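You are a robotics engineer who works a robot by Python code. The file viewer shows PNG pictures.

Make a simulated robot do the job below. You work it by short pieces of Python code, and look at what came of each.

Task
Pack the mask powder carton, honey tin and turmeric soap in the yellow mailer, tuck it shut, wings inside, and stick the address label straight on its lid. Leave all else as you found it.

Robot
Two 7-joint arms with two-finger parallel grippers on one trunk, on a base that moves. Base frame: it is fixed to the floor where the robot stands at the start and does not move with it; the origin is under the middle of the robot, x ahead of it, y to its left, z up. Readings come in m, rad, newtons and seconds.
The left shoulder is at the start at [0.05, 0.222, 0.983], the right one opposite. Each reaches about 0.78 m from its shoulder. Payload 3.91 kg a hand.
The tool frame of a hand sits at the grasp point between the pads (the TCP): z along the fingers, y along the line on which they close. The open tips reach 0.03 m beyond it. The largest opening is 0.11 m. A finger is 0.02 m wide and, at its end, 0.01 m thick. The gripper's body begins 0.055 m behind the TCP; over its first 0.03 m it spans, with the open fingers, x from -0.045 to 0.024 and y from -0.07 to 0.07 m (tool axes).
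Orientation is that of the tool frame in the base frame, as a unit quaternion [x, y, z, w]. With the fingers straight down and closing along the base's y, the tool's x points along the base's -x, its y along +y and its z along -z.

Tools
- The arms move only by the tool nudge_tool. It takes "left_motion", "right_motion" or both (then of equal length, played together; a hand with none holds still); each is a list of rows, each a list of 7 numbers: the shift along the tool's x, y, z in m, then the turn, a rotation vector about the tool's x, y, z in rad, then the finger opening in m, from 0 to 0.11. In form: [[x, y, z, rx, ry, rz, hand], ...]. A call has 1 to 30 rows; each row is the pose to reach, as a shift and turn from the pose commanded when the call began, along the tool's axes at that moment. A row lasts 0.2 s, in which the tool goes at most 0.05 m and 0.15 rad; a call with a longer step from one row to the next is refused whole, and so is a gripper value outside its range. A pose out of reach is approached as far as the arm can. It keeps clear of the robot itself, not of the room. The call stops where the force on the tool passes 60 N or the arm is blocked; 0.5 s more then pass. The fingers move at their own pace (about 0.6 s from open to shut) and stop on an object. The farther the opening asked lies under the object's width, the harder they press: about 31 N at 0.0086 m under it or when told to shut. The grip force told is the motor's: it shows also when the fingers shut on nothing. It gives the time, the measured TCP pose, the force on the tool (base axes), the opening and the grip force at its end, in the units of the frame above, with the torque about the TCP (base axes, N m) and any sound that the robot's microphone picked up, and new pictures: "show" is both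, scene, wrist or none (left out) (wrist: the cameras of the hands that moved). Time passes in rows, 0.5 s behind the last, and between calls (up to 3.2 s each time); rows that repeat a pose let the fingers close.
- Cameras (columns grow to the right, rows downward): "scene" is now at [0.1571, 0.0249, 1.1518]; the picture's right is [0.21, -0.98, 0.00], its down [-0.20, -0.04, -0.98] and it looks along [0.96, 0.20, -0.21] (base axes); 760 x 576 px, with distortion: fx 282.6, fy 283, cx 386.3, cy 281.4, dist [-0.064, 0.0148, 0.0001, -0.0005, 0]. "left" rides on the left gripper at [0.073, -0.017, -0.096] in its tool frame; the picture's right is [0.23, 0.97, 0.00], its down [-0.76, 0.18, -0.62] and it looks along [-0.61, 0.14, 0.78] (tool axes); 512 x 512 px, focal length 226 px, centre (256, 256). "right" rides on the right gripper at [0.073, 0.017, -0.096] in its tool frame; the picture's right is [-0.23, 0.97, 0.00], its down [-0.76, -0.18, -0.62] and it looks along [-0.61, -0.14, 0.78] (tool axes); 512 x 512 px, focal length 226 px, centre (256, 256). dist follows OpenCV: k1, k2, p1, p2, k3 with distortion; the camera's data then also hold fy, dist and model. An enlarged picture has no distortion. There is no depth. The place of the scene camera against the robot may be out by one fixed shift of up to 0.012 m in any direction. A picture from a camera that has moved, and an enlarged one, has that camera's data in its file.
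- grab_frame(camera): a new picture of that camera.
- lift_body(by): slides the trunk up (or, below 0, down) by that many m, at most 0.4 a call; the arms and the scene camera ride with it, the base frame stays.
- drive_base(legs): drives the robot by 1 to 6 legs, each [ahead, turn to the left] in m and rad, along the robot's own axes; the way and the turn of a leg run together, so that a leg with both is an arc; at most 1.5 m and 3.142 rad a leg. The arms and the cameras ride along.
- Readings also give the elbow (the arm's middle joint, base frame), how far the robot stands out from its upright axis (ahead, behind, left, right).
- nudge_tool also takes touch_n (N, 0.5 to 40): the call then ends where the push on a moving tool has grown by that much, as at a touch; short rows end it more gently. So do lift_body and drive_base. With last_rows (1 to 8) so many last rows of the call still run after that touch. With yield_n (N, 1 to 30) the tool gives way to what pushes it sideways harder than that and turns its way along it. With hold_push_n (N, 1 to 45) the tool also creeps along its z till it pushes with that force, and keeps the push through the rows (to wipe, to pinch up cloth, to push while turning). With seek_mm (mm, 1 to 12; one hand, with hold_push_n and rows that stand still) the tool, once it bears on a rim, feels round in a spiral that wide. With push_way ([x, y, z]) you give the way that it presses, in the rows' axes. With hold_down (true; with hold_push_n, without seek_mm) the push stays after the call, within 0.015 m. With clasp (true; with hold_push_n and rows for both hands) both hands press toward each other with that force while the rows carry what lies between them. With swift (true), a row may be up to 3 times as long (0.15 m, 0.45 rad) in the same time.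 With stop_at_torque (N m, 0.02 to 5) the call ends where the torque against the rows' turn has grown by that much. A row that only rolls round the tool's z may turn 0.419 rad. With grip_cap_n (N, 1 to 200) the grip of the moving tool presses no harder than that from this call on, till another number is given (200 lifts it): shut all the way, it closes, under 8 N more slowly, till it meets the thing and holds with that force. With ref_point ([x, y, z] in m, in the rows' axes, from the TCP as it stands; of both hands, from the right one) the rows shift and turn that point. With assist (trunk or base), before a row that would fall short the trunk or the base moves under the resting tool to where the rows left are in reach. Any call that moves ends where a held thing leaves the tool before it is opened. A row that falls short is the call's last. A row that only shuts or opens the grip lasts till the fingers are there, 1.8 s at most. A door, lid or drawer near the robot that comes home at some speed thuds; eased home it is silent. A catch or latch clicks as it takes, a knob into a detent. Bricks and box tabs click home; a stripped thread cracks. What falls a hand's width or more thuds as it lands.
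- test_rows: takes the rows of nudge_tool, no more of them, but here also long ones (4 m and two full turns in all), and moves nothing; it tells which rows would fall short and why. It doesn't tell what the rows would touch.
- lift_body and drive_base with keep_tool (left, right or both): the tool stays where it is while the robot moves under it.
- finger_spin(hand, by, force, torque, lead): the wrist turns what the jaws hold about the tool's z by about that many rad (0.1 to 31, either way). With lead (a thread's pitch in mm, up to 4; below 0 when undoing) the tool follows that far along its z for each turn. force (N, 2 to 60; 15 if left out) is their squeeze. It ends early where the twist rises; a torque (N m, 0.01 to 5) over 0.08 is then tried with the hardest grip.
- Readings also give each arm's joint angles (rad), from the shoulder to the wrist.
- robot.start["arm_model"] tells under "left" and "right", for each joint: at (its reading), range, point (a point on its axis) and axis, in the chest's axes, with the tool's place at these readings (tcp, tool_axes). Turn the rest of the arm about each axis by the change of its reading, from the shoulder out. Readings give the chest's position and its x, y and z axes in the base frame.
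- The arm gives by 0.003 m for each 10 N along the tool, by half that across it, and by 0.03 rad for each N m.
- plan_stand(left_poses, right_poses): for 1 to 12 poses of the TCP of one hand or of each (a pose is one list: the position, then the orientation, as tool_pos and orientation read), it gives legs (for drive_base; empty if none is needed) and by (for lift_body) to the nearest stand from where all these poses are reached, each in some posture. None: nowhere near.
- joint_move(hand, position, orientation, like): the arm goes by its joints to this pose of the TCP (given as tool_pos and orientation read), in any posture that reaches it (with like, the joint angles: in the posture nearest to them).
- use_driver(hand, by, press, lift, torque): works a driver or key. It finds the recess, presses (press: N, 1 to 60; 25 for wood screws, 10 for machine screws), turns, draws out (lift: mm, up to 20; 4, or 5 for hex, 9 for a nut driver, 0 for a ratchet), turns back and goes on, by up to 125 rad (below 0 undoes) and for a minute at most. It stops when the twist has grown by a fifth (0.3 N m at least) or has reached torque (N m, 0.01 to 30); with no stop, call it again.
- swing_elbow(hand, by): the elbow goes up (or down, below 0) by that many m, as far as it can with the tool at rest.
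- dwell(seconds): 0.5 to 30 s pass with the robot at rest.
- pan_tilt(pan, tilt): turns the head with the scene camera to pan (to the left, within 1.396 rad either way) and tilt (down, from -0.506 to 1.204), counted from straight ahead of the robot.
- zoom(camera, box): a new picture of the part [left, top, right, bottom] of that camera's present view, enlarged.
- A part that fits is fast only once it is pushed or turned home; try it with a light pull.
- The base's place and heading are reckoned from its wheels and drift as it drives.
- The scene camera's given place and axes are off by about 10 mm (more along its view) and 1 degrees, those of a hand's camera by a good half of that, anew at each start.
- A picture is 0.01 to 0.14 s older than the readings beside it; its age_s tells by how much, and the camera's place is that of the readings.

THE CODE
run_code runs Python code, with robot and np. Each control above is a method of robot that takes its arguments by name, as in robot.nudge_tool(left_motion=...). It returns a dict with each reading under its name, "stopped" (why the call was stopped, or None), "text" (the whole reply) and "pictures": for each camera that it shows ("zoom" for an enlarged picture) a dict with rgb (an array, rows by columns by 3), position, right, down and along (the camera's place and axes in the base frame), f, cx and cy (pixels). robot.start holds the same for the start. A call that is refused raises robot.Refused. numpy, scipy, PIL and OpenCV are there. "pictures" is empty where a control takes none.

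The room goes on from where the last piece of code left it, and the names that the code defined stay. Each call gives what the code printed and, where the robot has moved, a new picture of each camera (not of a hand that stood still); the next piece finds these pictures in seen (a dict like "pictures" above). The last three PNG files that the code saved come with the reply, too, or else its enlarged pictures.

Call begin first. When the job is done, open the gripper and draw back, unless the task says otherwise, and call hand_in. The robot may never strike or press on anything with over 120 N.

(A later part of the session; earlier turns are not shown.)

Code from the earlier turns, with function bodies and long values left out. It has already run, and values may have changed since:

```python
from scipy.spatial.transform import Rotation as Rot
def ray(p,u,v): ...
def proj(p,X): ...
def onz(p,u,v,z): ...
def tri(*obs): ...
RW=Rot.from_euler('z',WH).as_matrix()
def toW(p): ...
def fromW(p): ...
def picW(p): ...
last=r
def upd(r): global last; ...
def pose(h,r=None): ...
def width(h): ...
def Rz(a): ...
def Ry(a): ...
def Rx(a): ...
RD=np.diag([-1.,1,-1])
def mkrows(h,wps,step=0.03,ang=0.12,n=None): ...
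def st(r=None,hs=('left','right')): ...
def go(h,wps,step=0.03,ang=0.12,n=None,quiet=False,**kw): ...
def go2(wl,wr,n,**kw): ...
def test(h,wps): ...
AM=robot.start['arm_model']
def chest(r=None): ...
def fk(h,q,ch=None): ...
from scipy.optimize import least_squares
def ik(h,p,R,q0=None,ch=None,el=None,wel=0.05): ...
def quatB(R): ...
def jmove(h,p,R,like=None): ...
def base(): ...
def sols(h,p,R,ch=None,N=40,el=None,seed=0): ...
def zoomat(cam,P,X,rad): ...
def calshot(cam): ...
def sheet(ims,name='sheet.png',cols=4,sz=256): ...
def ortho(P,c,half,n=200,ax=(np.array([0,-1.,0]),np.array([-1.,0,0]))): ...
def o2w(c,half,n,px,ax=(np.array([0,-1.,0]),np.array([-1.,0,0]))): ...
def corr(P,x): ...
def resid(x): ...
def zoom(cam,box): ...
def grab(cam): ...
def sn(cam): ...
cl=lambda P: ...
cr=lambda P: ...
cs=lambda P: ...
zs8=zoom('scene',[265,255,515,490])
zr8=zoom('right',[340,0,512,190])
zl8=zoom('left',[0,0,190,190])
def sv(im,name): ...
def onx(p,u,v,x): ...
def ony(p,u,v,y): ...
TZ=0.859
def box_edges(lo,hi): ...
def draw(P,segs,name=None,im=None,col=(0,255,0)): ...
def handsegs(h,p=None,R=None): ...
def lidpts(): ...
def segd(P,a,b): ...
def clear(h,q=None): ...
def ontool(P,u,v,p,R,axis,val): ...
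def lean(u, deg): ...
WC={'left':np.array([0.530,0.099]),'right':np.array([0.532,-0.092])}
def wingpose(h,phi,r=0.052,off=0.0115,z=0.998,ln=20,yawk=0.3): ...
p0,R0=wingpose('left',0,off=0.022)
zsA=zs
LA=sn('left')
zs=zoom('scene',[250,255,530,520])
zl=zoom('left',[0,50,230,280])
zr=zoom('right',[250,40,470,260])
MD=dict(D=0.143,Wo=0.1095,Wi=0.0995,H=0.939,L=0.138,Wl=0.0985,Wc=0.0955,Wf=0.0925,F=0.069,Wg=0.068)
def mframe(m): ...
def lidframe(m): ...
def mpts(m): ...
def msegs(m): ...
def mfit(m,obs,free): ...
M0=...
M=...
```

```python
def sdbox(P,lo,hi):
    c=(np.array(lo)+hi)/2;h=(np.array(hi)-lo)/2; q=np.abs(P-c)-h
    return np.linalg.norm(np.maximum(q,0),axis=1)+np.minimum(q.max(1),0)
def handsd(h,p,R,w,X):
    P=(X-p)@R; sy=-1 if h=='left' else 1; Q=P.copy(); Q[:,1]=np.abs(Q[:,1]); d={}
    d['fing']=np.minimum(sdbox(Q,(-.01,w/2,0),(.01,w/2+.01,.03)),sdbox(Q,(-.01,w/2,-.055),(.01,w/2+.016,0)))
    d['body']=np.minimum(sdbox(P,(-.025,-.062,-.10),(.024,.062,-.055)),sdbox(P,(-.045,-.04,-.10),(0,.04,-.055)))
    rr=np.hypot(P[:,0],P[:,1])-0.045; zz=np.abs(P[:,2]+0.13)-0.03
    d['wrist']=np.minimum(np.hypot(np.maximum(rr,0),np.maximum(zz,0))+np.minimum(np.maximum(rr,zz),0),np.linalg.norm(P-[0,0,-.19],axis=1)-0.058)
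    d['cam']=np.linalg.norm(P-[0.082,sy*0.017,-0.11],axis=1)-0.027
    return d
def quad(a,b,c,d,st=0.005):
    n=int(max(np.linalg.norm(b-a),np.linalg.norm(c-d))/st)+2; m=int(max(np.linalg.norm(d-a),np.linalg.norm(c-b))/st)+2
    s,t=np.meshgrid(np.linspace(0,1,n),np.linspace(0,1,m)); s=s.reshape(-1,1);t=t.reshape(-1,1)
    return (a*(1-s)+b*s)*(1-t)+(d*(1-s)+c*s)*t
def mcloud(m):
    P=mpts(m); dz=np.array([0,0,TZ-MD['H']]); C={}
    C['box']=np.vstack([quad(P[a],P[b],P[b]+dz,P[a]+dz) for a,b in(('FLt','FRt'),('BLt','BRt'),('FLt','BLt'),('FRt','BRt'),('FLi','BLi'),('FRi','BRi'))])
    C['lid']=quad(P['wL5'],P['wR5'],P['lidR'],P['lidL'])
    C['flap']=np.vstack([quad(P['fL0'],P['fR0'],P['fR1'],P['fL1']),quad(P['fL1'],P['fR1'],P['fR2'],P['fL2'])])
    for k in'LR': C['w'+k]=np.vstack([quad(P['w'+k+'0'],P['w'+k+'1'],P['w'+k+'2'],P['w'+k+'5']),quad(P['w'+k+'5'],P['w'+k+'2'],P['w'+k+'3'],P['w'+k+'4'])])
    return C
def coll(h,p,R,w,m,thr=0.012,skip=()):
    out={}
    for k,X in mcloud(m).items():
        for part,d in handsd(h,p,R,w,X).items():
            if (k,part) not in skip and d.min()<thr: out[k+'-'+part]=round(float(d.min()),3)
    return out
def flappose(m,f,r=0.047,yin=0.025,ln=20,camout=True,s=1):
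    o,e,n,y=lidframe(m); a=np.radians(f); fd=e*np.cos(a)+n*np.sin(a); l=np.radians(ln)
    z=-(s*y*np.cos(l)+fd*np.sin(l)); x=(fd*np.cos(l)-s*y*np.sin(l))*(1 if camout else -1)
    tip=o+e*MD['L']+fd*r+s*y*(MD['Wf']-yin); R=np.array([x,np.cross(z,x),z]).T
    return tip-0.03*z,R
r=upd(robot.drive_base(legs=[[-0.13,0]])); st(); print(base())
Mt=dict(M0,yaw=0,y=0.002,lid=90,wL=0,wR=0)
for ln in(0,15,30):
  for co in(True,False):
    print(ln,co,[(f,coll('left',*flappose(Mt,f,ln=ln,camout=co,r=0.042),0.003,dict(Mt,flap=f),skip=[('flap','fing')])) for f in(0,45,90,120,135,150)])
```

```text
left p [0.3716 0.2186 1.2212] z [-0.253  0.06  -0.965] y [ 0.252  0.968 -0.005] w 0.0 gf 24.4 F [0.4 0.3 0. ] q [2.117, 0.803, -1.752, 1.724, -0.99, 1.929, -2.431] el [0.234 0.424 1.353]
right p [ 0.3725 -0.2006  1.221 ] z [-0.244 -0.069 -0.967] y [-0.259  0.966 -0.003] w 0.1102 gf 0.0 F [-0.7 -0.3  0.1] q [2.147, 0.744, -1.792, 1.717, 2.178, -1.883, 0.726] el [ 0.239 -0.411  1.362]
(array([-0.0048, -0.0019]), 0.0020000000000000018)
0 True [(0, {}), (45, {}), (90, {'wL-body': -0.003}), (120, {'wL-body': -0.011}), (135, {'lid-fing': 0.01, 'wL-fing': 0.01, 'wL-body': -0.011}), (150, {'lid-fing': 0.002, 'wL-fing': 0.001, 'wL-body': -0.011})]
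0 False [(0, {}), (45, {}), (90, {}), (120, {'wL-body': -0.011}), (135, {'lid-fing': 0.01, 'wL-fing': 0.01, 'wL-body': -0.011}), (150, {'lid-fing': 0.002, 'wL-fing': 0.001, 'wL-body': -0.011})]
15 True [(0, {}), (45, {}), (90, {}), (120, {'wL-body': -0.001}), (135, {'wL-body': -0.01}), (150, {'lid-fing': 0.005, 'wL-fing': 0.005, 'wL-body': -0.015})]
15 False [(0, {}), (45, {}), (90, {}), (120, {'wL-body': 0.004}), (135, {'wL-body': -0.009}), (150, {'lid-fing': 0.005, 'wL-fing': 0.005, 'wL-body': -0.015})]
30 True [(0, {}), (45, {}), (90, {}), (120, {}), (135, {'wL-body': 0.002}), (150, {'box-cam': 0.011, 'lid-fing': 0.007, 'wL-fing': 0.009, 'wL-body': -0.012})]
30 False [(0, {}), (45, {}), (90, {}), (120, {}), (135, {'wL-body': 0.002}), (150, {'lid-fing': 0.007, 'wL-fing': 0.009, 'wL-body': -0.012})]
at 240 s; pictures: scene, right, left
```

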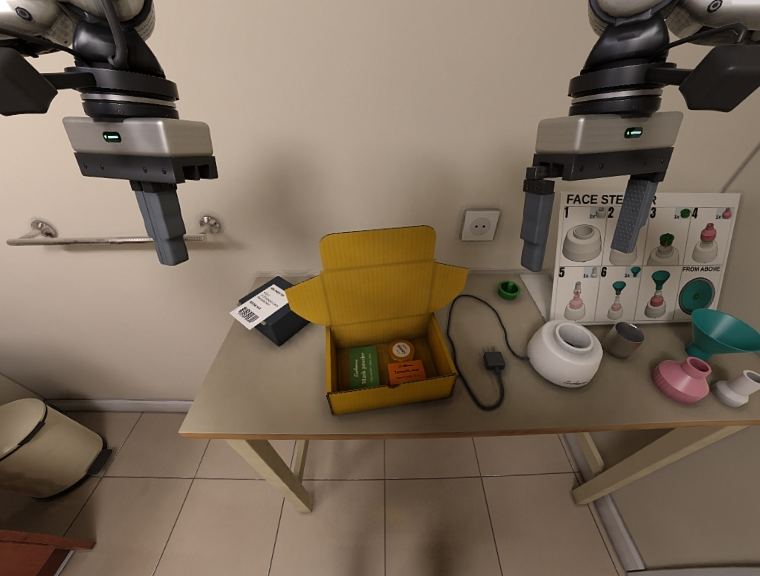

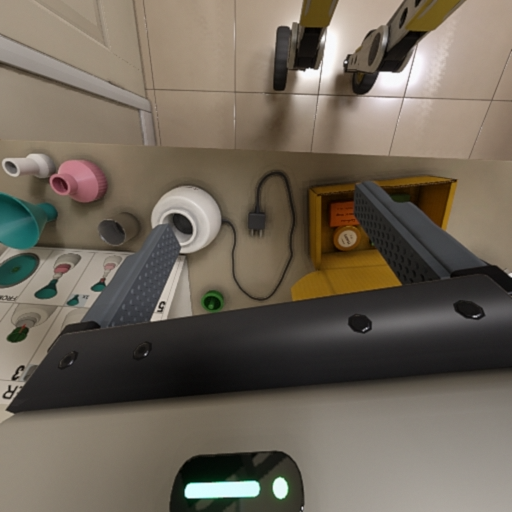

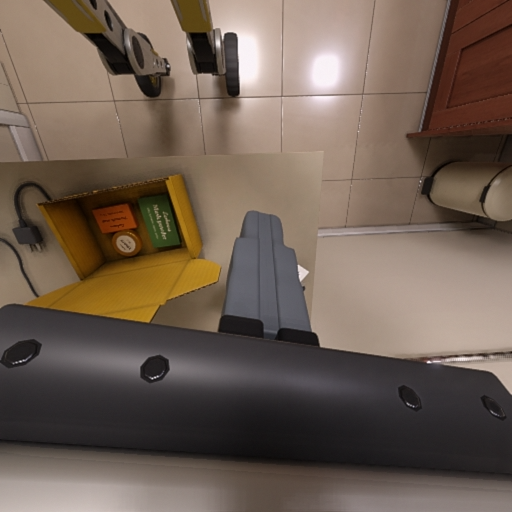

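```python
def ikpath(h,poses,q0,el=None,ch=None,pr=True):
    rg=np.array(AM[h]['range']); q=np.array(q0,float); out=[]
    for p,R in poses:
        q,ep,er,pts=ik(h,np.array(p,float),R,q,ch,el=el,wel=0.01); out.append(q)
        if pr: print(q.round(2),'el',pts[3].round(3),'wr',pts[5].round(3),'err',round(ep,3),round(er,3),'mar',np.minimum(q-rg[:,0],rg[:,1]-q).min().round(2))
    return out
Mt=dict(Mt,x=0.50)
for co in(True,False):
    for q0 in([1.5,0.6,-1.6,1.5,-1,1.5,-1.5],[1.5,0.6,-1.6,1.5,2,-1.5,1.5],[1.5,0.6,-1.6,1.5,0,1.5,1.5],[1.5,0.6,-1.6,1.5,2.5,-1.5,-1.5]):
        print(co,q0); ikpath('left',[flappose(Mt,f,ln=32,camout=co,r=0.042) for f in(0,45,90,135)],q0,el=np.array([0.2,0.45,1.1]))
zs=zoom('scene',[270,215,490,425]); zl=zoom('left',[20,150,240,370]); zr=zoom('right',[280,140,480,340])
draw(zs,msegs(M),'a.png');draw(zl,msegs(M),'b.png');draw(zr,msegs(M),'c.png')
```

```text
True [1.5, 0.6, -1.6, 1.5, -1, 1.5, -1.5]
[ 1.23  0.74 -1.05  1.48 -1.04  1.2  -0.98] el [0.264 0.41  1.171] wr [0.5   0.256 1.236] err 0.0 0.0 mar 0.81
[ 0.81  0.94 -0.81  2.   -1.48  0.71 -1.33] el [0.189 0.454 1.121] wr [0.388 0.256 1.189] err 0.0 0.0 mar 0.52
[ 0.88  1.08 -1.34  2.03 -2.27 -0.21 -1.34] el [0.167 0.476 1.143] wr [0.341 0.256 1.077] err 0.0 0.0 mar 0.48
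[ 0.78  0.84 -1.4   1.57 -2.55 -0.87 -1.84] el [0.195 0.431 1.09 ] wr [0.388 0.256 0.965] err 0.0 0.0 mar 0.31
True [1.5, 0.6, -1.6, 1.5, 2, -1.5, 1.5]
[ 1.22  0.73 -1.04  1.48  2.09 -1.2   2.16] el [0.264 0.409 1.169] wr [0.5   0.256 1.236] err 0.0 0.0 mar 0.77
[ 0.81  0.93 -0.8   2.    1.66 -0.72  1.82] el [0.189 0.453 1.12 ] wr [0.388 0.256 1.189] err 0.0 0.0 mar 0.52
[ 0.31  0.85 -0.6   2.03  1.98 -0.3   0.49] el [0.12  0.439 1.05 ] wr [0.341 0.256 1.077] err 0.0 0.0 mar 0.48
[ 0.28  0.59 -0.59  1.57  2.84 -0.8  -1.22] el [0.129 0.379 1.   ] wr [0.388 0.256 0.965] err 0.0 0.0 mar 0.02
True [1.5, 0.6, -1.6, 1.5, 0, 1.5, 1.5]
[ 1.2   0.73 -1.02  1.48 -1.07  1.21 -0.97] el [0.264 0.408 1.166] wr [0.5   0.256 1.236] err 0.0 0.0 mar 0.79
[ 0.8   0.93 -0.79  2.   -1.49  0.72 -1.33] el [0.189 0.453 1.118] wr [0.388 0.256 1.189] err 0.0 0.0 mar 0.52
[ 0.88  1.08 -1.34  2.03 -2.27 -0.2  -1.33] el [0.167 0.476 1.143] wr [0.341 0.256 1.077] err 0.0 0.0 mar 0.48
[ 0.77  0.84 -1.39  1.57 -2.55 -0.87 -1.84] el [0.195 0.431 1.089] wr [0.388 0.256 0.965] err 0.0 0.0 mar 0.31
True [1.5, 0.6, -1.6, 1.5, 2.5, -1.5, -1.5]
[ 1.82  0.77 -1.96  1.48 -0.36  0.91 -1.37] el [0.265 0.416 1.288] wr [0.5   0.256 1.235] err 0.0 0.0 mar 0.61
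[ 1.32  1.07 -1.45  2.   -1.16  0.41 -1.47] el [0.199 0.474 1.203] wr [0.388 0.256 1.189] err 0.0 0.0 mar 0.52
[ 1.07  1.09 -1.56  2.03 -2.02 -0.28 -1.54] el [0.179 0.478 1.165] wr [0.341 0.256 1.077] err 0.0 0.0 mar 0.48
[ 0.88  0.84 -1.54  1.57 -2.44 -0.91 -1.92] el [0.207 0.432 1.105] wr [0.388 0.256 0.965] err 0.0 0.0 mar 0.43
False [1.5, 0.6, -1.6, 1.5, -1, 1.5, -1.5]
[ 2.14  0.55 -2.55  1.48 -2.84 -0.89 -1.82] el [0.269 0.369 1.366] wr [0.5   0.256 1.235] err 0.001 0.007 mar 0.02
[ 2.02  0.94 -2.31  2.   -2.84 -0.21 -2.73] el [0.216 0.455 1.309] wr [0.388 0.256 1.189] err 0.0 0.0 mar 0.02
[ 2.07  0.91 -2.3   2.14 -2.84  0.11 -2.98] el [0.219 0.449 1.321] wr [0.356 0.224 1.205] err 0.049 0.548 mar 0.02
[ 2.14 -0.33 -2.55  2.3  -2.84  1.84 -2.36] el [0.284 0.115 1.377] wr [0.211 0.052 1.105] err 0.137 0.922 mar 0.02
False [1.5, 0.6, -1.6, 1.5, 2, -1.5, 1.5]
[ 1.12  0.68 -0.88  1.48  1.98 -1.28 -0.93] el [0.265 0.398 1.147] wr [0.5   0.256 1.236] err 0.0 0.0 mar 0.72
[ 0.76  0.9  -0.73  2.    1.63 -0.77 -1.32] el [0.188 0.448 1.108] wr [0.388 0.256 1.189] err 0.0 0.0 mar 0.52
[ 0.86  1.08 -1.32  2.03  0.85  0.2  -1.31] el [0.166 0.476 1.141] wr [0.341 0.256 1.077] err 0.0 0.0 mar 0.48
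[ 0.77  0.84 -1.38  1.57  0.58  0.86 -1.84] el [0.194 0.431 1.088] wr [0.388 0.256 0.965] err 0.0 0.0 mar 0.94
False [1.5, 0.6, -1.6, 1.5, 0, 1.5, 1.5]
[ 1.34  0.77 -1.23  1.48 -0.92  1.12  2.1 ] el [0.264 0.417 1.194] wr [0.5   0.256 1.236] err 0.0 0.0 mar 0.89
[ 0.89  0.97 -0.91  2.   -1.44  0.66  1.81] el [0.191 0.46  1.135] wr [0.388 0.256 1.189] err 0.0 0.0 mar 0.52
[ 0.9   1.08 -1.37  2.03 -2.23 -0.21  1.77] el [0.168 0.477 1.145] wr [0.341 0.256 1.077] err 0.0 0.0 mar 0.48
[ 0.79  0.84 -1.41  1.57 -2.54 -0.87  1.29] el [0.196 0.431 1.092] wr [0.388 0.256 0.965] err 0.0 0.0 mar 0.33
False [1.5, 0.6, -1.6, 1.5, 2.5, -1.5, -1.5]
[ 1.26  0.75 -1.11  1.48  2.14 -1.17 -1.  ] el [0.264 0.413 1.178] wr [0.5   0.256 1.236] err 0.0 0.0 mar 0.72
[ 0.84  0.95 -0.84  2.    1.68 -0.7  -1.33] el [0.189 0.456 1.125] wr [0.388 0.256 1.189] err 0.0 0.0 mar 0.52
[ 0.89  1.08 -1.35  2.03  0.89  0.21 -1.35] el [0.167 0.476 1.144] wr [0.341 0.256 1.077] err 0.0 0.0 mar 0.48
[ 0.78  0.84 -1.4   1.57  0.59  0.87 -1.85] el [0.195 0.431 1.09 ] wr [0.388 0.256 0.965] err 0.0 0.0 mar 0.94
at 240 s; pictures: a.png, b.png, c.png
```

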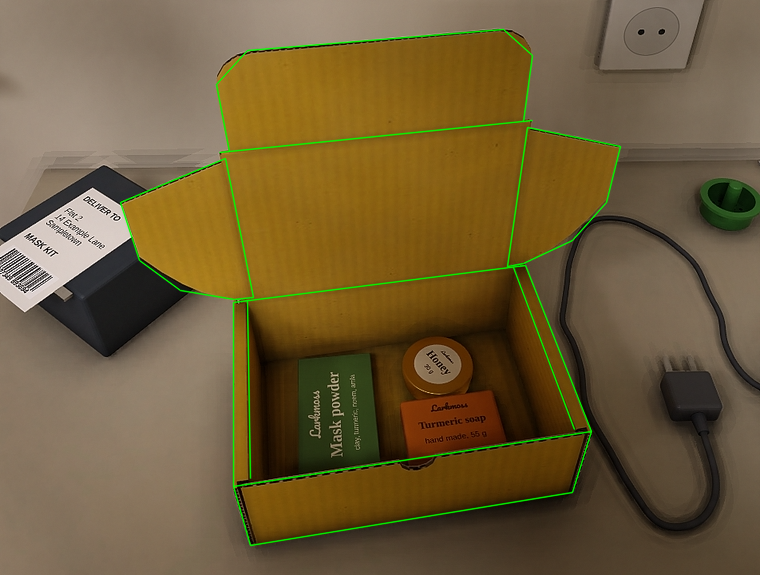

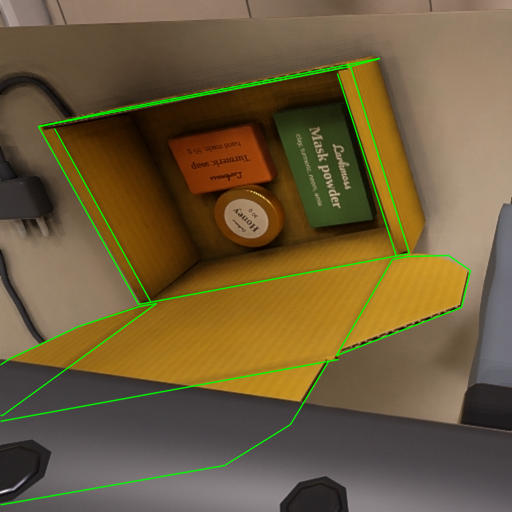

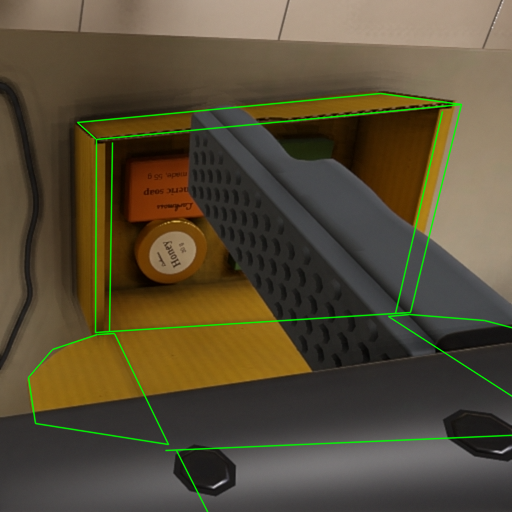

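```python
def holdpose(m,y=-0.05,zt=0.912,ln=25,s=-1):
    o,R=mframe(m); tip=o+R@[-0.1415,y,0]; tip[2]=zt
    Rh=R@Rz(-s*90)@Ry(-ln)@RD
    return tip-0.03*Rh[:,2],Rh
ph,Rh=holdpose(M); print(ph,Rh,coll('right',ph,Rh,0.03,M))
test('right',[(ph+[0,0,0.1],Rh),(ph,Rh)])
r=go('right',[(ph+[0,-0.03,0.14],Rh,0.03),(ph+[0,0,0.04],Rh)])
r=go('right',[(ph,Rh)],step=0.006,touch_n=4)
```

```text
[ 0.3811 -0.0715  0.9392] [[ 0.1391 -0.9882 -0.0649]
 [-0.8956 -0.1534  0.4176]
 [-0.4226  0.     -0.9063]] {}
every row is in reach
right p [ 0.3801 -0.0706  0.9792] z [-0.067  0.413 -0.908] y [-0.988 -0.154  0.003] w 0.03 gf 0.0 F [-0.1 -0.1  0.3] q [1.456, 0.731, -1.738, 1.915, 1.656, -1.007, -0.614] el [ 0.273 -0.402  1.207]
  >> right joints allow a turn about the tool's z of: [3.665, -2.269]
right p [ 0.3807 -0.0719  0.9389] z [-0.067  0.422 -0.904] y [-0.988 -0.153  0.002] w 0.03 gf 0.1 F [ 0.6 -0.  -0.4] q [1.386, 0.709, -1.787, 1.857, 1.609, -0.925, -0.654] el [ 0.271 -0.402  1.193]
  >> right joints allow a turn about the tool's z of: [3.665, -2.269]
at 246 s; pictures: scene, right
```

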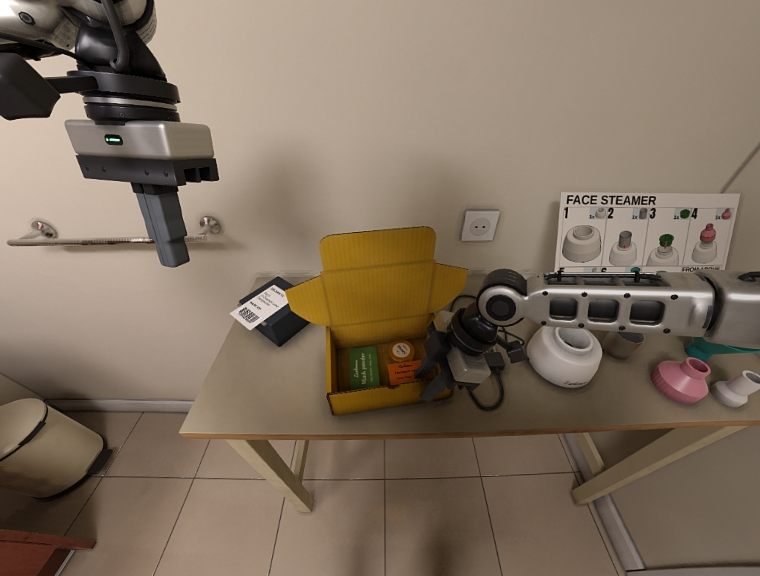

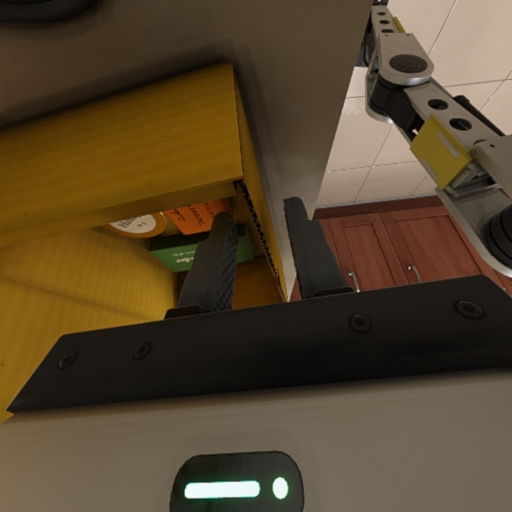

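```python
r=go('right',[(ph,Rh,0.0)],n=[6],grip_cap_n=24)
Mt=dict(M,x=0.505,y=0.008,yaw=0)
ph2,Rh2=holdpose(Mt)
r=go('right',[(ph2+[0,0,0.0005],Rh2)],n=[10])
pf,Rf=flappose(Mt,0,ln=32,r=0.042)
test('left',[(pf-0.07*Rf[:,2],Rf),(pf,Rf)]+[flappose(Mt,f,ln=32,r=0.042) for f in range(15,136,15)])
r=go('left',[((0.44,0.22,1.22),Rx(-30)@Rz(-30)@RD,0.03),(pf-0.07*Rf[:,2],Rf)])
zs=zoom('scene',[270,215,490,425]); zl=grab('left')
draw(zs,msegs(Mt),'a.png');draw(zl,msegs(Mt),'b.png')
```

```text
right p [ 0.381  -0.0719  0.9385] z [-0.064  0.42  -0.905] y [-0.988 -0.156 -0.002] w 0.0028 gf 31.2 F [-1.2 -0.5 -1.2] q [1.386, 0.709, -1.787, 1.857, 1.604, -0.925, -0.658] el [ 0.271 -0.402  1.193]
  >> right joints allow a turn about the tool's z of: [3.665, -2.269]
right p [ 0.3645 -0.0546  0.94  ] z [-0.001  0.421 -0.907] y [-1.    -0.004 -0.   ] w 0.0028 gf 31.3 F [0.2 0.3 0.1] q [1.384, 0.696, -1.805, 1.963, 1.428, -0.887, -0.314] el [ 0.277 -0.398  1.19 ]
  >> right joints allow a turn about the tool's z of: [3.316, -2.618]
left hand would fall short: row 14, 15 (row 14: joint 7 at its end (1 is at the shoulder); short by 0.015 m and 0.314 rad; another posture of the arm reaches the last pose; with assist the robot looks for a place from which the rows are in reach)
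left p [0.4995 0.1618 1.1712] z [ 0.007 -0.847 -0.532] y [-1.     0.001 -0.014] w 0.0302 gf 0.1 F [-0.3  0.3 -0.7] q [1.815, 0.906, -1.836, 1.435, -0.447, 1.112, -1.342] el [0.236 0.444 1.284]
  >> left joints allow a turn about the tool's z of: [1.92, -4.712]
at 255 s; pictures: scene, right, left, a.png, b.png
```

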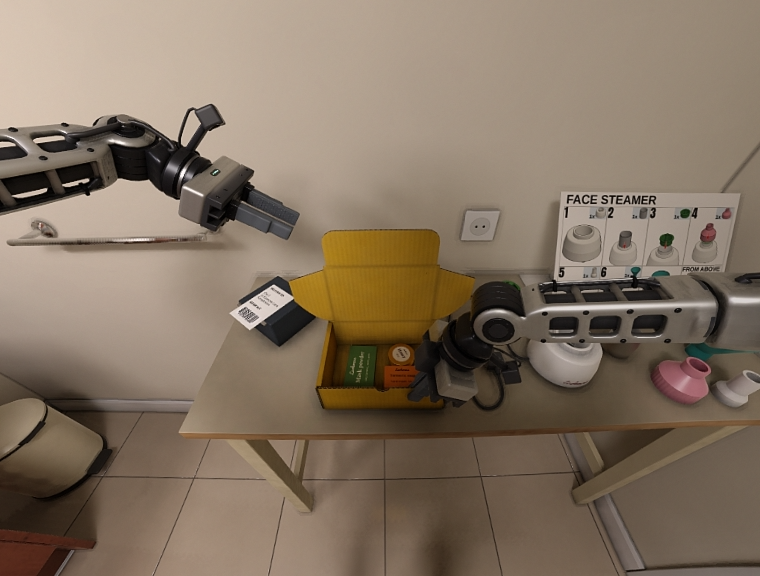

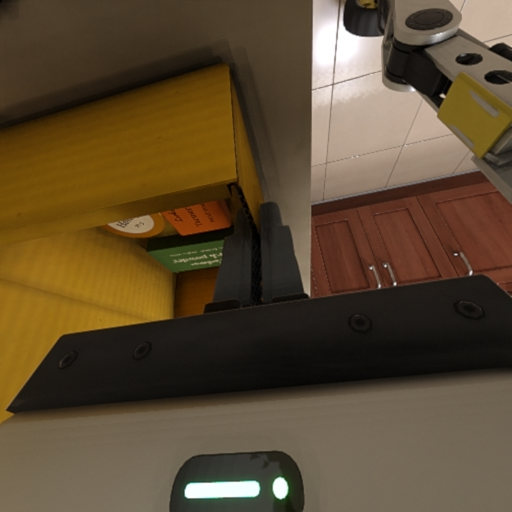

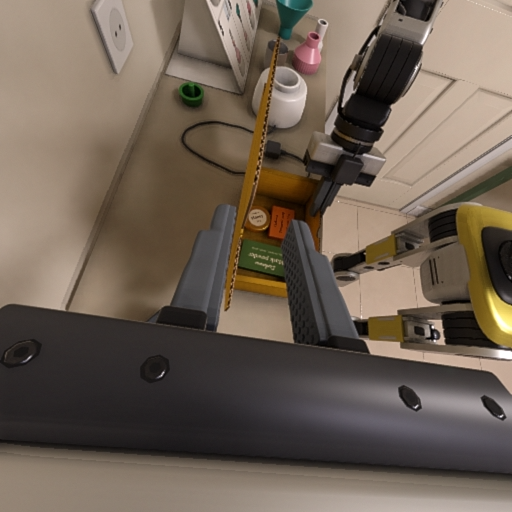

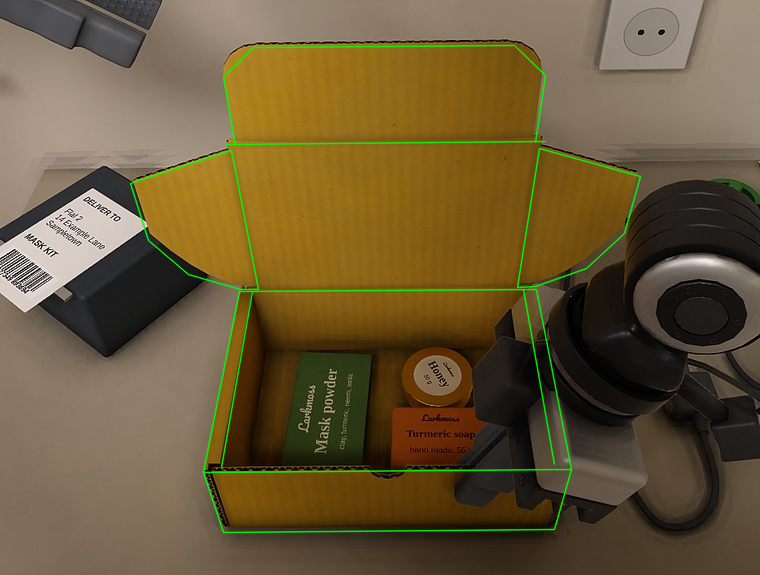

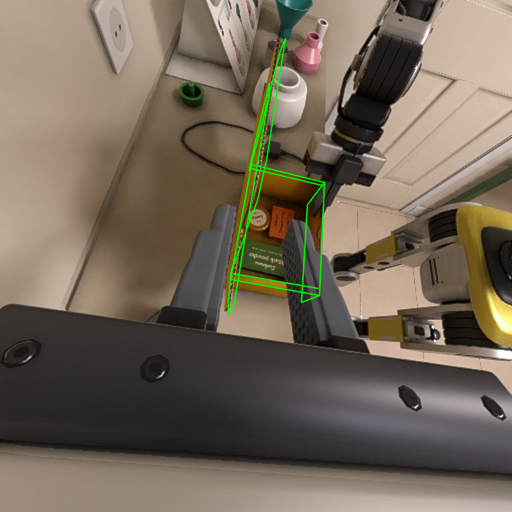

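```python
M=dict(Mt,x=0.507,lid=89.3)
r=upd(robot.swing_elbow(hand='left',by=-0.13)); st(r,('left',))
pf,Rf=flappose(M,0,ln=32,r=0.042)
test('left',[(pf,Rf)]+[flappose(M,f,ln=32,r=0.042) for f in range(10,141,10)])
```

```text
left p [0.5    0.162  1.1711] z [ 0.008 -0.849 -0.529] y [-1.     0.001 -0.017] w 0.0302 gf 0.0 F [-0.6 -0.3  0.6] q [1.124, 0.759, -0.721, 1.433, -1.127, 1.471, -0.977] el [0.254 0.418 1.153]
left hand would fall short: row 12, 13, 14, 15 (row 12: joint 7 at its end (1 is at the shoulder); short by 0.005 m and 0.087 rad; another posture of the arm reaches the last pose; with assist the robot looks for a place from which the rows are in reach)
at 257 s; pictures: scene
```

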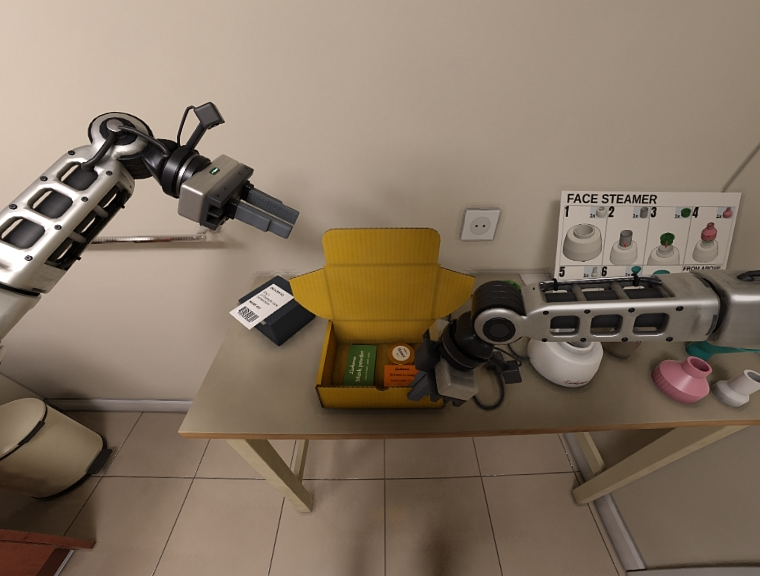

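```python
pf,Rf=flappose(M,0,ln=32,r=0.042,camout=False)
p,R=pose('left'); ps=pf-0.08*Rf[:,2]
r=go('left',[(ps,R@Rz(-90)),(ps,Rf)],ang=0.14)
FP=lambda m,f: flappose(m,f,ln=32,r=0.042,camout=False)
test('left',[(pf,Rf)]+[FP(M,f) for f in range(10,141,10)])
```

```text
left p [0.5053 0.168  1.1781] z [ 0.009 -0.849 -0.528] y [1.    0.001 0.016] w 0.0302 gf 0.0 F [-0.4 -1.1 -1.1] q [1.37, 0.876, -1.124, 1.401, -0.864, 1.323, 2.044] el [0.245 0.439 1.209]
  >> left joints allow a turn about the tool's z of: [5.236, -1.047]
every row is in reach
at 262 s; pictures: scene, left
```

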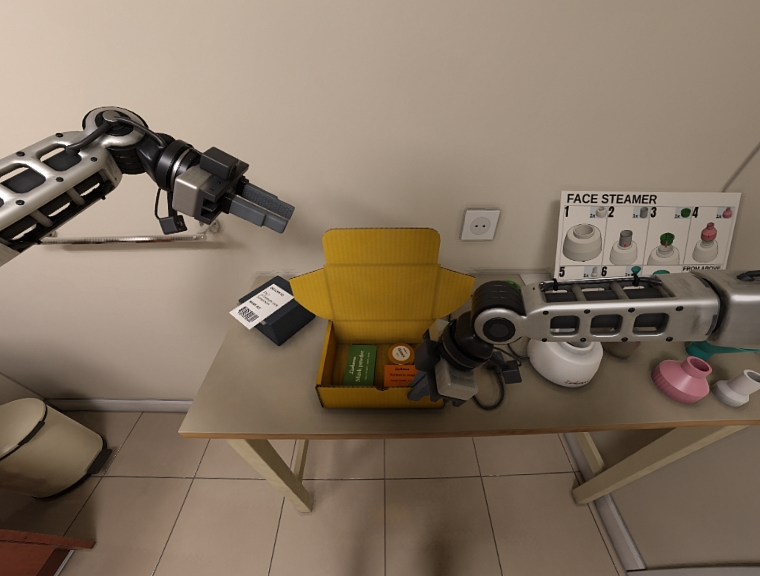

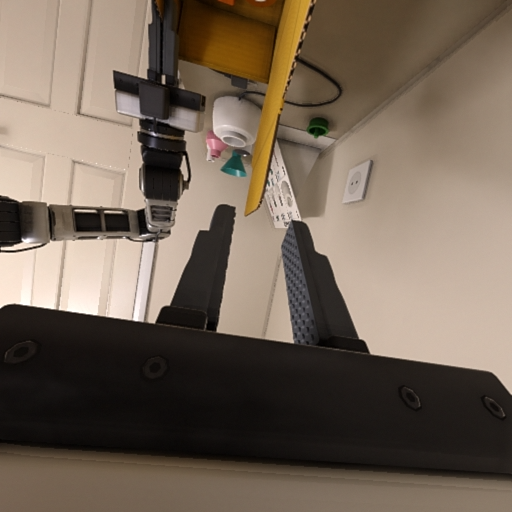

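```python
def ft(h,r=None):
    r=r or last
    return (RW.T@np.array(r[h+'_ft_force'])).round(1),(RW.T@np.array(r[h+'_moment'])).round(2)
r=go('left',[(pf,Rf)],step=0.008,touch_n=3)
r=go('left',[(pf,Rf,0.0)],n=[6],grip_cap_n=24); print(ft('left'),ft('right'))
for f0 in(0,20,40):
    r=go('left',[FP(M,f0+d) for d in(4,8,12,16,20,20,20)],n=[1]*7,quiet=True); print(f0+20,ft('left'),ft('right'),width('left'))
zs=zoom('scene',[240,200,500,425])
draw(zs,msegs(dict(M,flap=60)),'a.png')
```

```text
left p [0.5029 0.1011 1.1337] z [ 0.008 -0.847 -0.532] y [1.    0.002 0.013] w 0.0302 gf 0.0 F [ 0.1  0.4 -0.2] q [1.309, 0.771, -1.183, 1.468, -0.949, 1.15, 2.094] el [0.266 0.417 1.188]
  >> left joints allow a turn about the tool's z of: [5.236, -1.571]
left p [0.5058 0.102  1.1346] z [ 0.008 -0.847 -0.532] y [1.    0.002 0.013] w 0.0018 gf 26.2 F [ 0.4 -0.6  0.5] q [1.312, 0.768, -1.182, 1.457, -0.948, 1.157, 2.091] el [0.263 0.415 1.19 ]
  >> left joints allow a turn about the tool's z of: [5.236, -1.571]
(array([ 0.4, -0.6,  0.5]), array([-0.01, -0.06,  0.02])) (array([0.4, 1.2, 0.4]), array([ 0.05, -0.08,  0.  ]))
20 (array([-2. , -0.4, -0.8]), array([ 0.18,  0.35, -0.09])) (array([ 0.9, -0. ,  0.3]), array([ 0.07, -0.07, -0.18])) 0.0022
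40 (array([-1.9,  1.5,  0.2]), array([ 0.18,  0.31, -0.28])) (array([ 1.4, -2. , -0.3]), array([ 0.17, -0.06, -0.2 ])) 0.0019
60 (array([-1.5,  2.5,  1. ]), array([ 0.07,  0.23, -0.38])) (array([ 1.8, -1.2,  0. ]), array([ 0.11, -0.07, -0.09])) 0.002
at 273 s; pictures: scene, left, a.png
```

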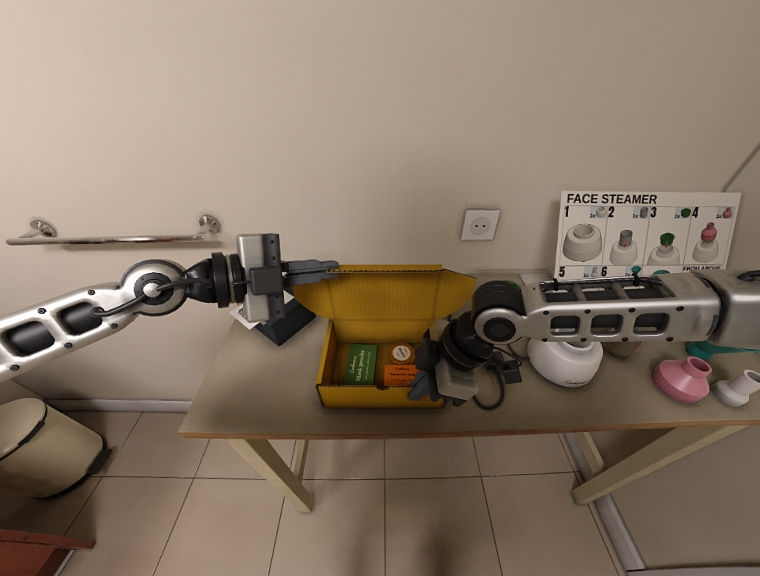

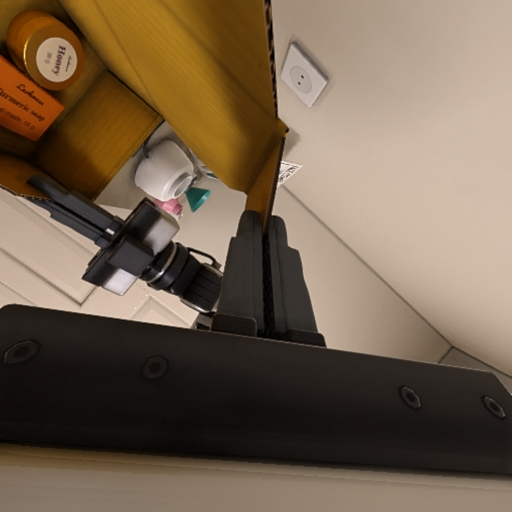

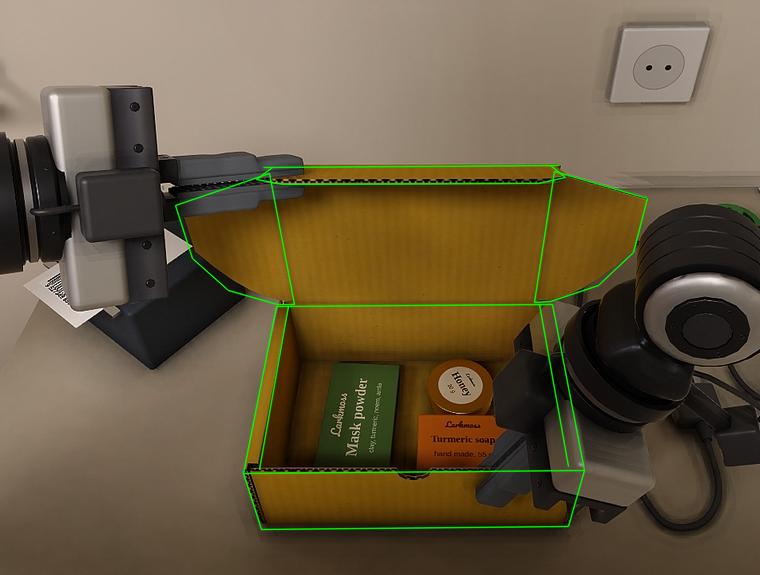

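```python
def cm(h,c,ax):
    F=RW.T@np.array(last[h+'_ft_force']); T=RW.T@np.array(last[h+'_moment']); p,_=pose(h)
    return round(float((T+np.cross(p-c,F))@ax),3)
o,e,n,y=lidframe(M); cf=o+e*MD['L']
for f0,f1 in((60,85),(85,105),(105,125),(125,120),(120,115),(115,110),(110,105)):
    fs=list(np.linspace(f0,f1,int(abs(f1-f0)/4)+2)[1:])+[f1]*4
    r=go('left',[FP(M,f) for f in fs],n=[1]*len(fs),quiet=True); print(f1,cm('left',cf,y),ft('left'),ft('right'),width('left'),last['left_joint angles'])
    if f1==125: sv(zoom('scene',[200,200,500,425])['rgb'],'b.png')
    if r['stopped']: break
zs=zoom('scene',[240,200,500,425])
draw(zs,msegs(dict(M,flap=105)),'a.png')
```

```text
85 0.114 (array([-0.7,  0.9,  2. ]), array([ 0.09, -0.  , -0.23])) (array([ 1.5, -1.7, -1.3]), array([ 0.07, -0.07, -0.09])) 0.0017 [0.396, 0.925, -0.686, 2.035, -1.131, 0.267, 0.586]
105 0.156 (array([-0.5,  0.5,  2.6]), array([ 0.1 ,  0.01, -0.25])) (array([ 0.5, -1.7, -1.6]), array([ 0.07, -0.08, -0.09])) 0.0017 [0.133, 0.592, -0.353, 1.89, -1.005, 0.546, -0.086]
125 0.316 (array([-1.8,  0.7,  0.6]), array([ 0.05,  0.23, -0.15])) (array([ 1.7, -0.3, -1.8]), array([ 0.08, -0.09, -0.1 ])) 0.0022 [0.113, 0.351, -0.204, 1.677, -0.909, 0.855, -0.625]
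120 0.212 (array([-0.1,  2. ,  0. ]), array([ 0.21,  0.21, -0.07])) (array([ 0.7, -2.1, -0.2]), array([ 0.2 , -0.16, -0.13])) 0.0022 [0.108, 0.398, -0.232, 1.735, -0.929, 0.782, -0.508]
115 0.253 (array([-1. ,  2. ,  0.6]), array([ 0.18,  0.2 , -0.03])) (array([ 0.6, -1.2,  0.1]), array([ 0.22, -0.12, -0.2 ])) 0.0016 [0.105, 0.454, -0.265, 1.792, -0.951, 0.705, -0.382]
110 0.211 (array([0.3, 2.7, 0.1]), array([ 0.23,  0.21, -0.06])) (array([-0. , -2.2,  0. ]), array([ 0.28, -0.14, -0.19])) 0.0016 [0.113, 0.524, -0.311, 1.848, -0.977, 0.62, -0.236]
105 0.21 (array([-0.4, -0. ,  0.3]), array([0.07, 0.19, 0.22])) (array([ 0.4,  1.7, -0.3]), array([ 0.01, -0.09, -0.2 ])) 0.0016 [0.131, 0.593, -0.353, 1.894, -0.997, 0.546, -0.098]
at 285 s; pictures: scene, left, b.png, a.png
```

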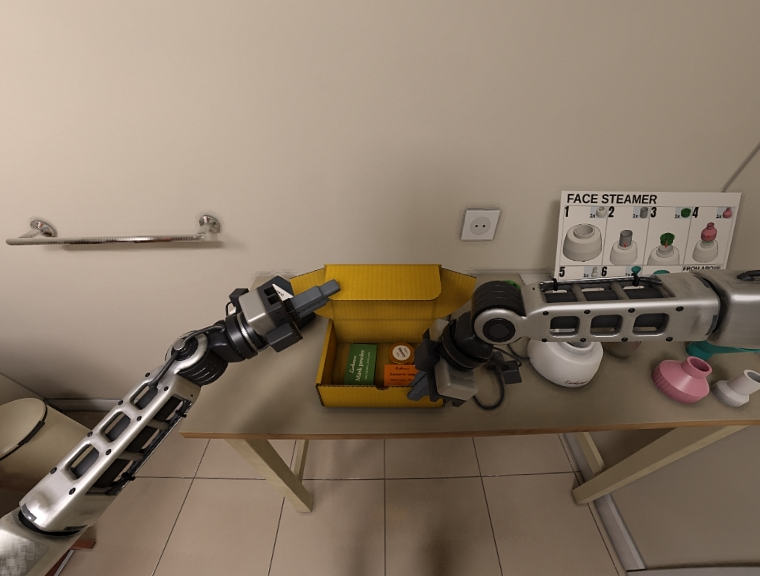

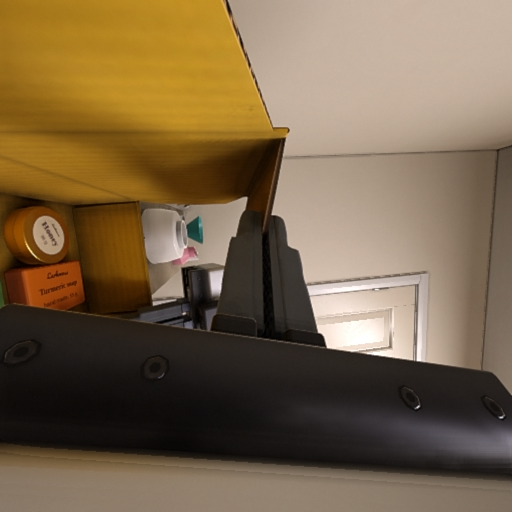

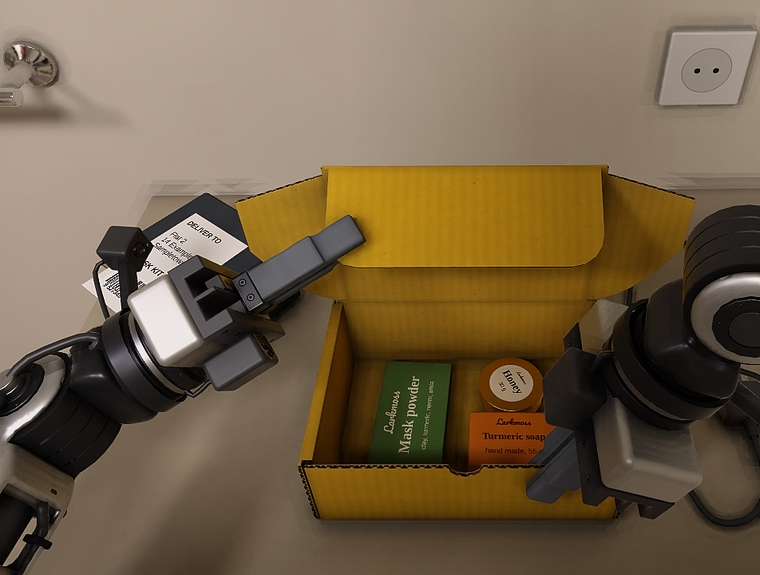

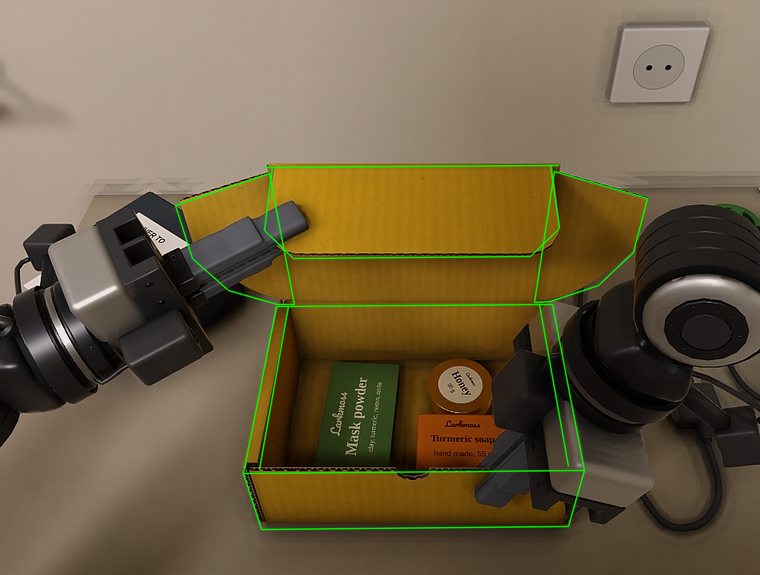

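```python
p,R=pose('left')
r=go('left',[(p,R,0.06)],n=[6]); print(ft('left'))
zs=zoom('scene',[240,200,500,425]); zl=grab('left')
draw(zs,msegs(dict(M,flap=95)),'a.png'); draw(zl,msegs(dict(M,flap=95)),'b.png')
```

```text
left p [0.4502 0.1024 1.0623] z [ 0.506 -0.848  0.154] y [-0.275  0.01   0.961] w 0.0596 gf 0.1 F [0.6 0.3 0.8] q [0.129, 0.586, -0.347, 1.89, -0.99, 0.553, -0.105] el [0.093 0.382 0.993]
  >> left joints allow a turn about the tool's z of: [2.967, -4.712]
(array([0.6, 0.3, 0.8]), array([ 0.02,  0.  , -0.01]))
at 287 s; pictures: scene, left, a.png, b.png
```

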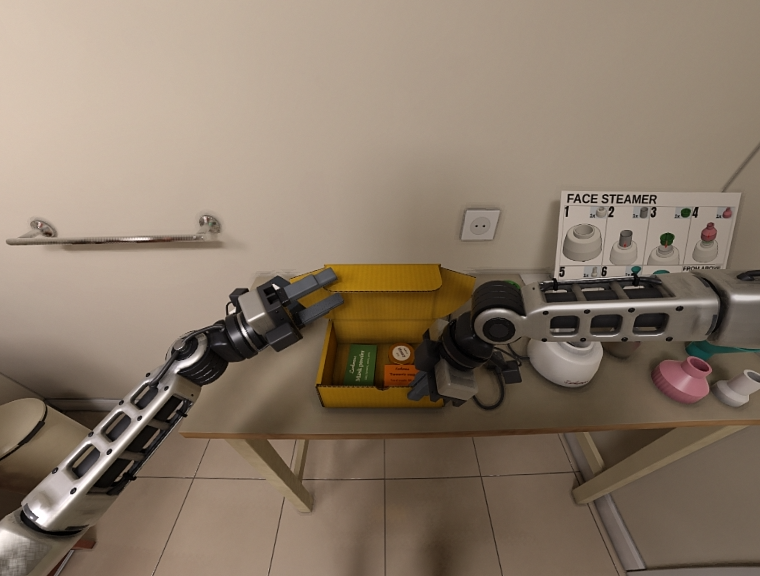

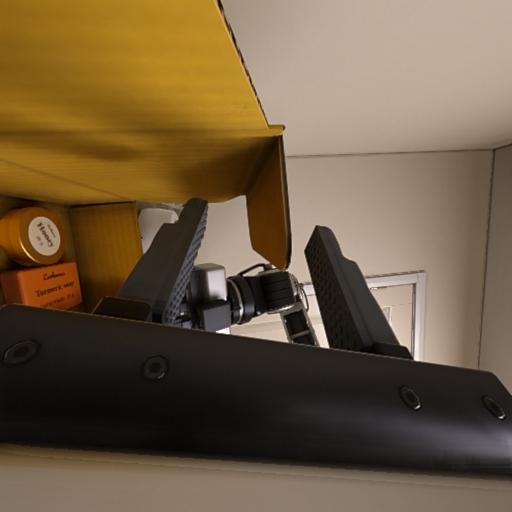

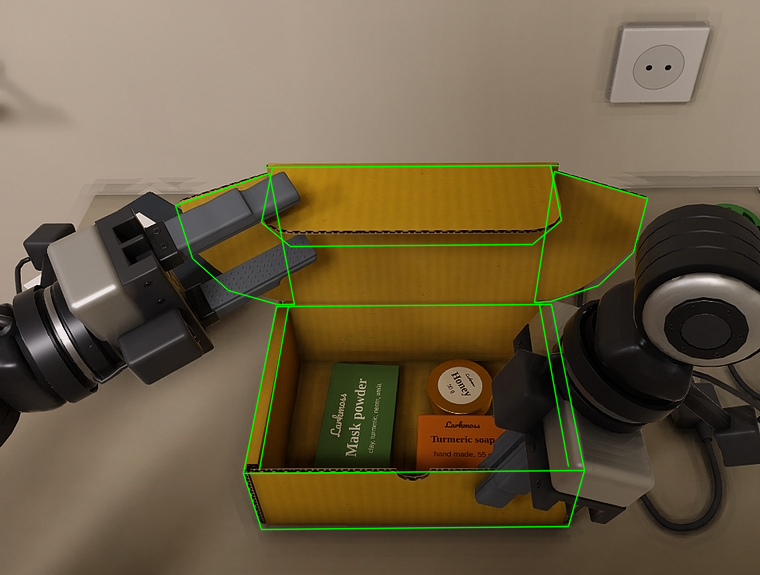

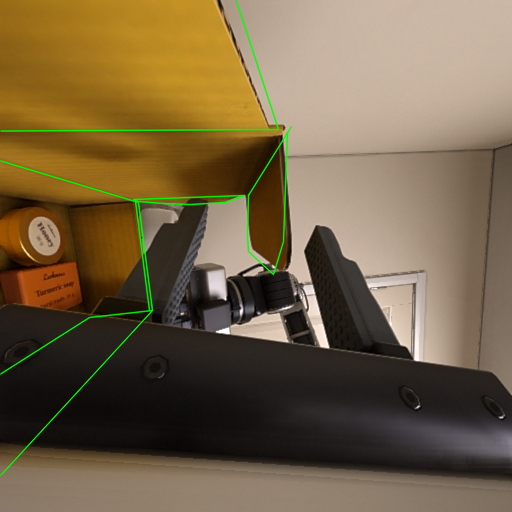

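```python
M=dict(M,flap=88)
p,R=pose('left')
r=go('left',[(p-0.07*R[:,2]+[0,0.02,0.012],R,0.06)],step=0.015)
def wpose(m,k,phi,r=0.040,ee=0.078,ln=15,camup=True):
    o,e,n,y=lidframe(m); s=1 if k=='L' else -1; a=np.radians(phi); wd=s*y*np.cos(a)+n*np.sin(a); l=np.radians(ln)
    z=-(wd*np.cos(l)+e*np.sin(l)); x=(e*np.cos(l)-wd*np.sin(l))*(1 if camup else -1)
    tip=o+s*MD['Wc']*y+e*ee+wd*r; R=np.array([x,np.cross(z,x),z]).T
    return tip-0.03*z,R
def handpts(h,p,R,w=0.01):
    g=np.stack(np.meshgrid(np.arange(-0.06,0.12,0.008),np.arange(-0.08,0.081,0.008),np.arange(-0.26,0.04,0.008)),-1).reshape(-1,3)
    X=g@R.T+p; d=np.min(list(handsd(h,p,R,w,X).values()),axis=0); return X[np.abs(d)<0.004]
HR=handpts('right',*pose('right'))
for ln in(15,25):
    print(ln,[(f,coll('left',*wpose(M,'L',f,ln=ln),0.003,dict(M,wL=f),skip=[('wL','fing')]),round(min(v.min() for v in handsd('left',*wpose(M,'L',f,ln=ln),0.003,HR).values()),3)) for f in(0,45,75,90,100,110,120)])
pw,Rw=wpose(M,'L',0,ln=20)
test('left',[(pw-0.05*Rw[:,2],Rw),(pw,Rw)]+[wpose(M,'L',f,ln=20) for f in range(10,111,10)])
```

```text
left p [0.4134 0.1812 1.0625] z [ 0.508 -0.848  0.151] y [-0.274  0.007  0.962] w 0.0596 gf 0.1 F [-0.5  0.1  0.6] q [-0.11, 0.696, -0.065, 1.948, -0.81, 0.731, -0.192] el [0.037 0.41  1.01 ]
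  >> left joints allow a turn about the tool's z of: [3.142, -4.363]
15 [(0, {}, np.float64(0.2)), (45, {}, np.float64(0.173)), (75, {}, np.float64(0.114)), (90, {}, np.float64(0.078)), (100, {}, np.float64(0.053)), (110, {}, np.float64(0.029)), (120, {}, np.float64(-0.003))]
25 [(0, {}, np.float64(0.199)), (45, {}, np.float64(0.172)), (75, {}, np.float64(0.115)), (90, {}, np.float64(0.081)), (100, {}, np.float64(0.061)), (110, {'flap-body': 0.011}, np.float64(0.04)), (120, {'flap-body': 0.001}, np.float64(0.018))]
every row is in reach
at 288 s; pictures: scene, left
```

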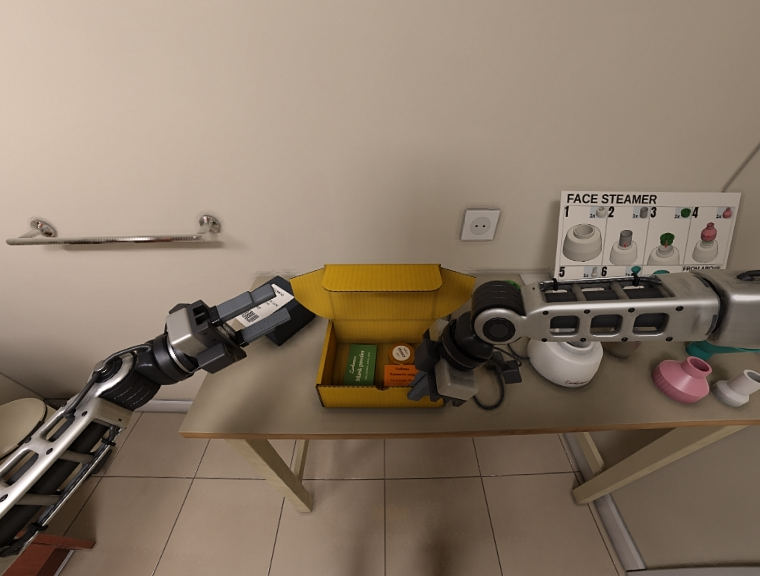

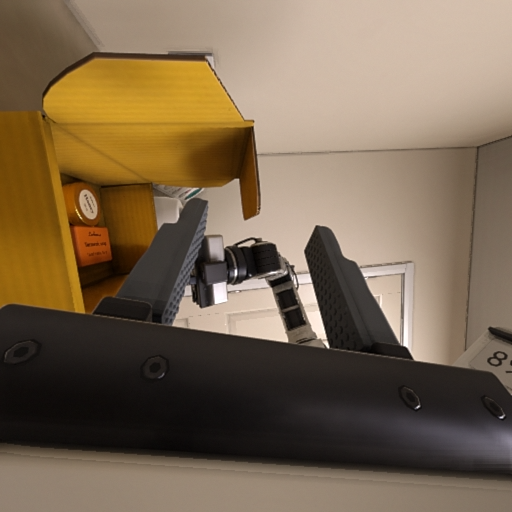

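```python
r=go('left',[((0.43,0.245,1.08),None,0.03),(pw-0.06*Rw[:,2],Rw)],step=0.02)
zl=grab('left'); draw(zl,msegs(M),'a.png')
r=go('left',[(pw,Rw)],step=0.006,touch_n=3)
test('left',[wpose(M,'L',f,ln=20) for f in range(10,111,10)])
```

```text
left p [0.5058 0.2275 1.049 ] z [ 0.004 -0.94  -0.342] y [-1.     0.001 -0.015] w 0.0296 gf 0.0 F [0.4 0.7 0.2] q [0.735, 0.632, -0.333, 1.147, -1.211, 1.639, -1.396] el [0.221 0.391 1.07 ]
  >> left joints allow a turn about the tool's z of: [1.571, -4.538]
left p [0.506  0.1729 1.0271] z [ 0.005 -0.94  -0.341] y [-1.    -0.    -0.013] w 0.0296 gf 0.1 F [ 0.5 -0.1 -1.2] q [0.688, 0.555, -0.38, 1.223, -1.26, 1.52, -1.363] el [0.221 0.373 1.051]
  >> left joints allow a turn about the tool's z of: [1.571, -4.538]
every row is in reach
at 295 s; pictures: scene, left, a.png
```

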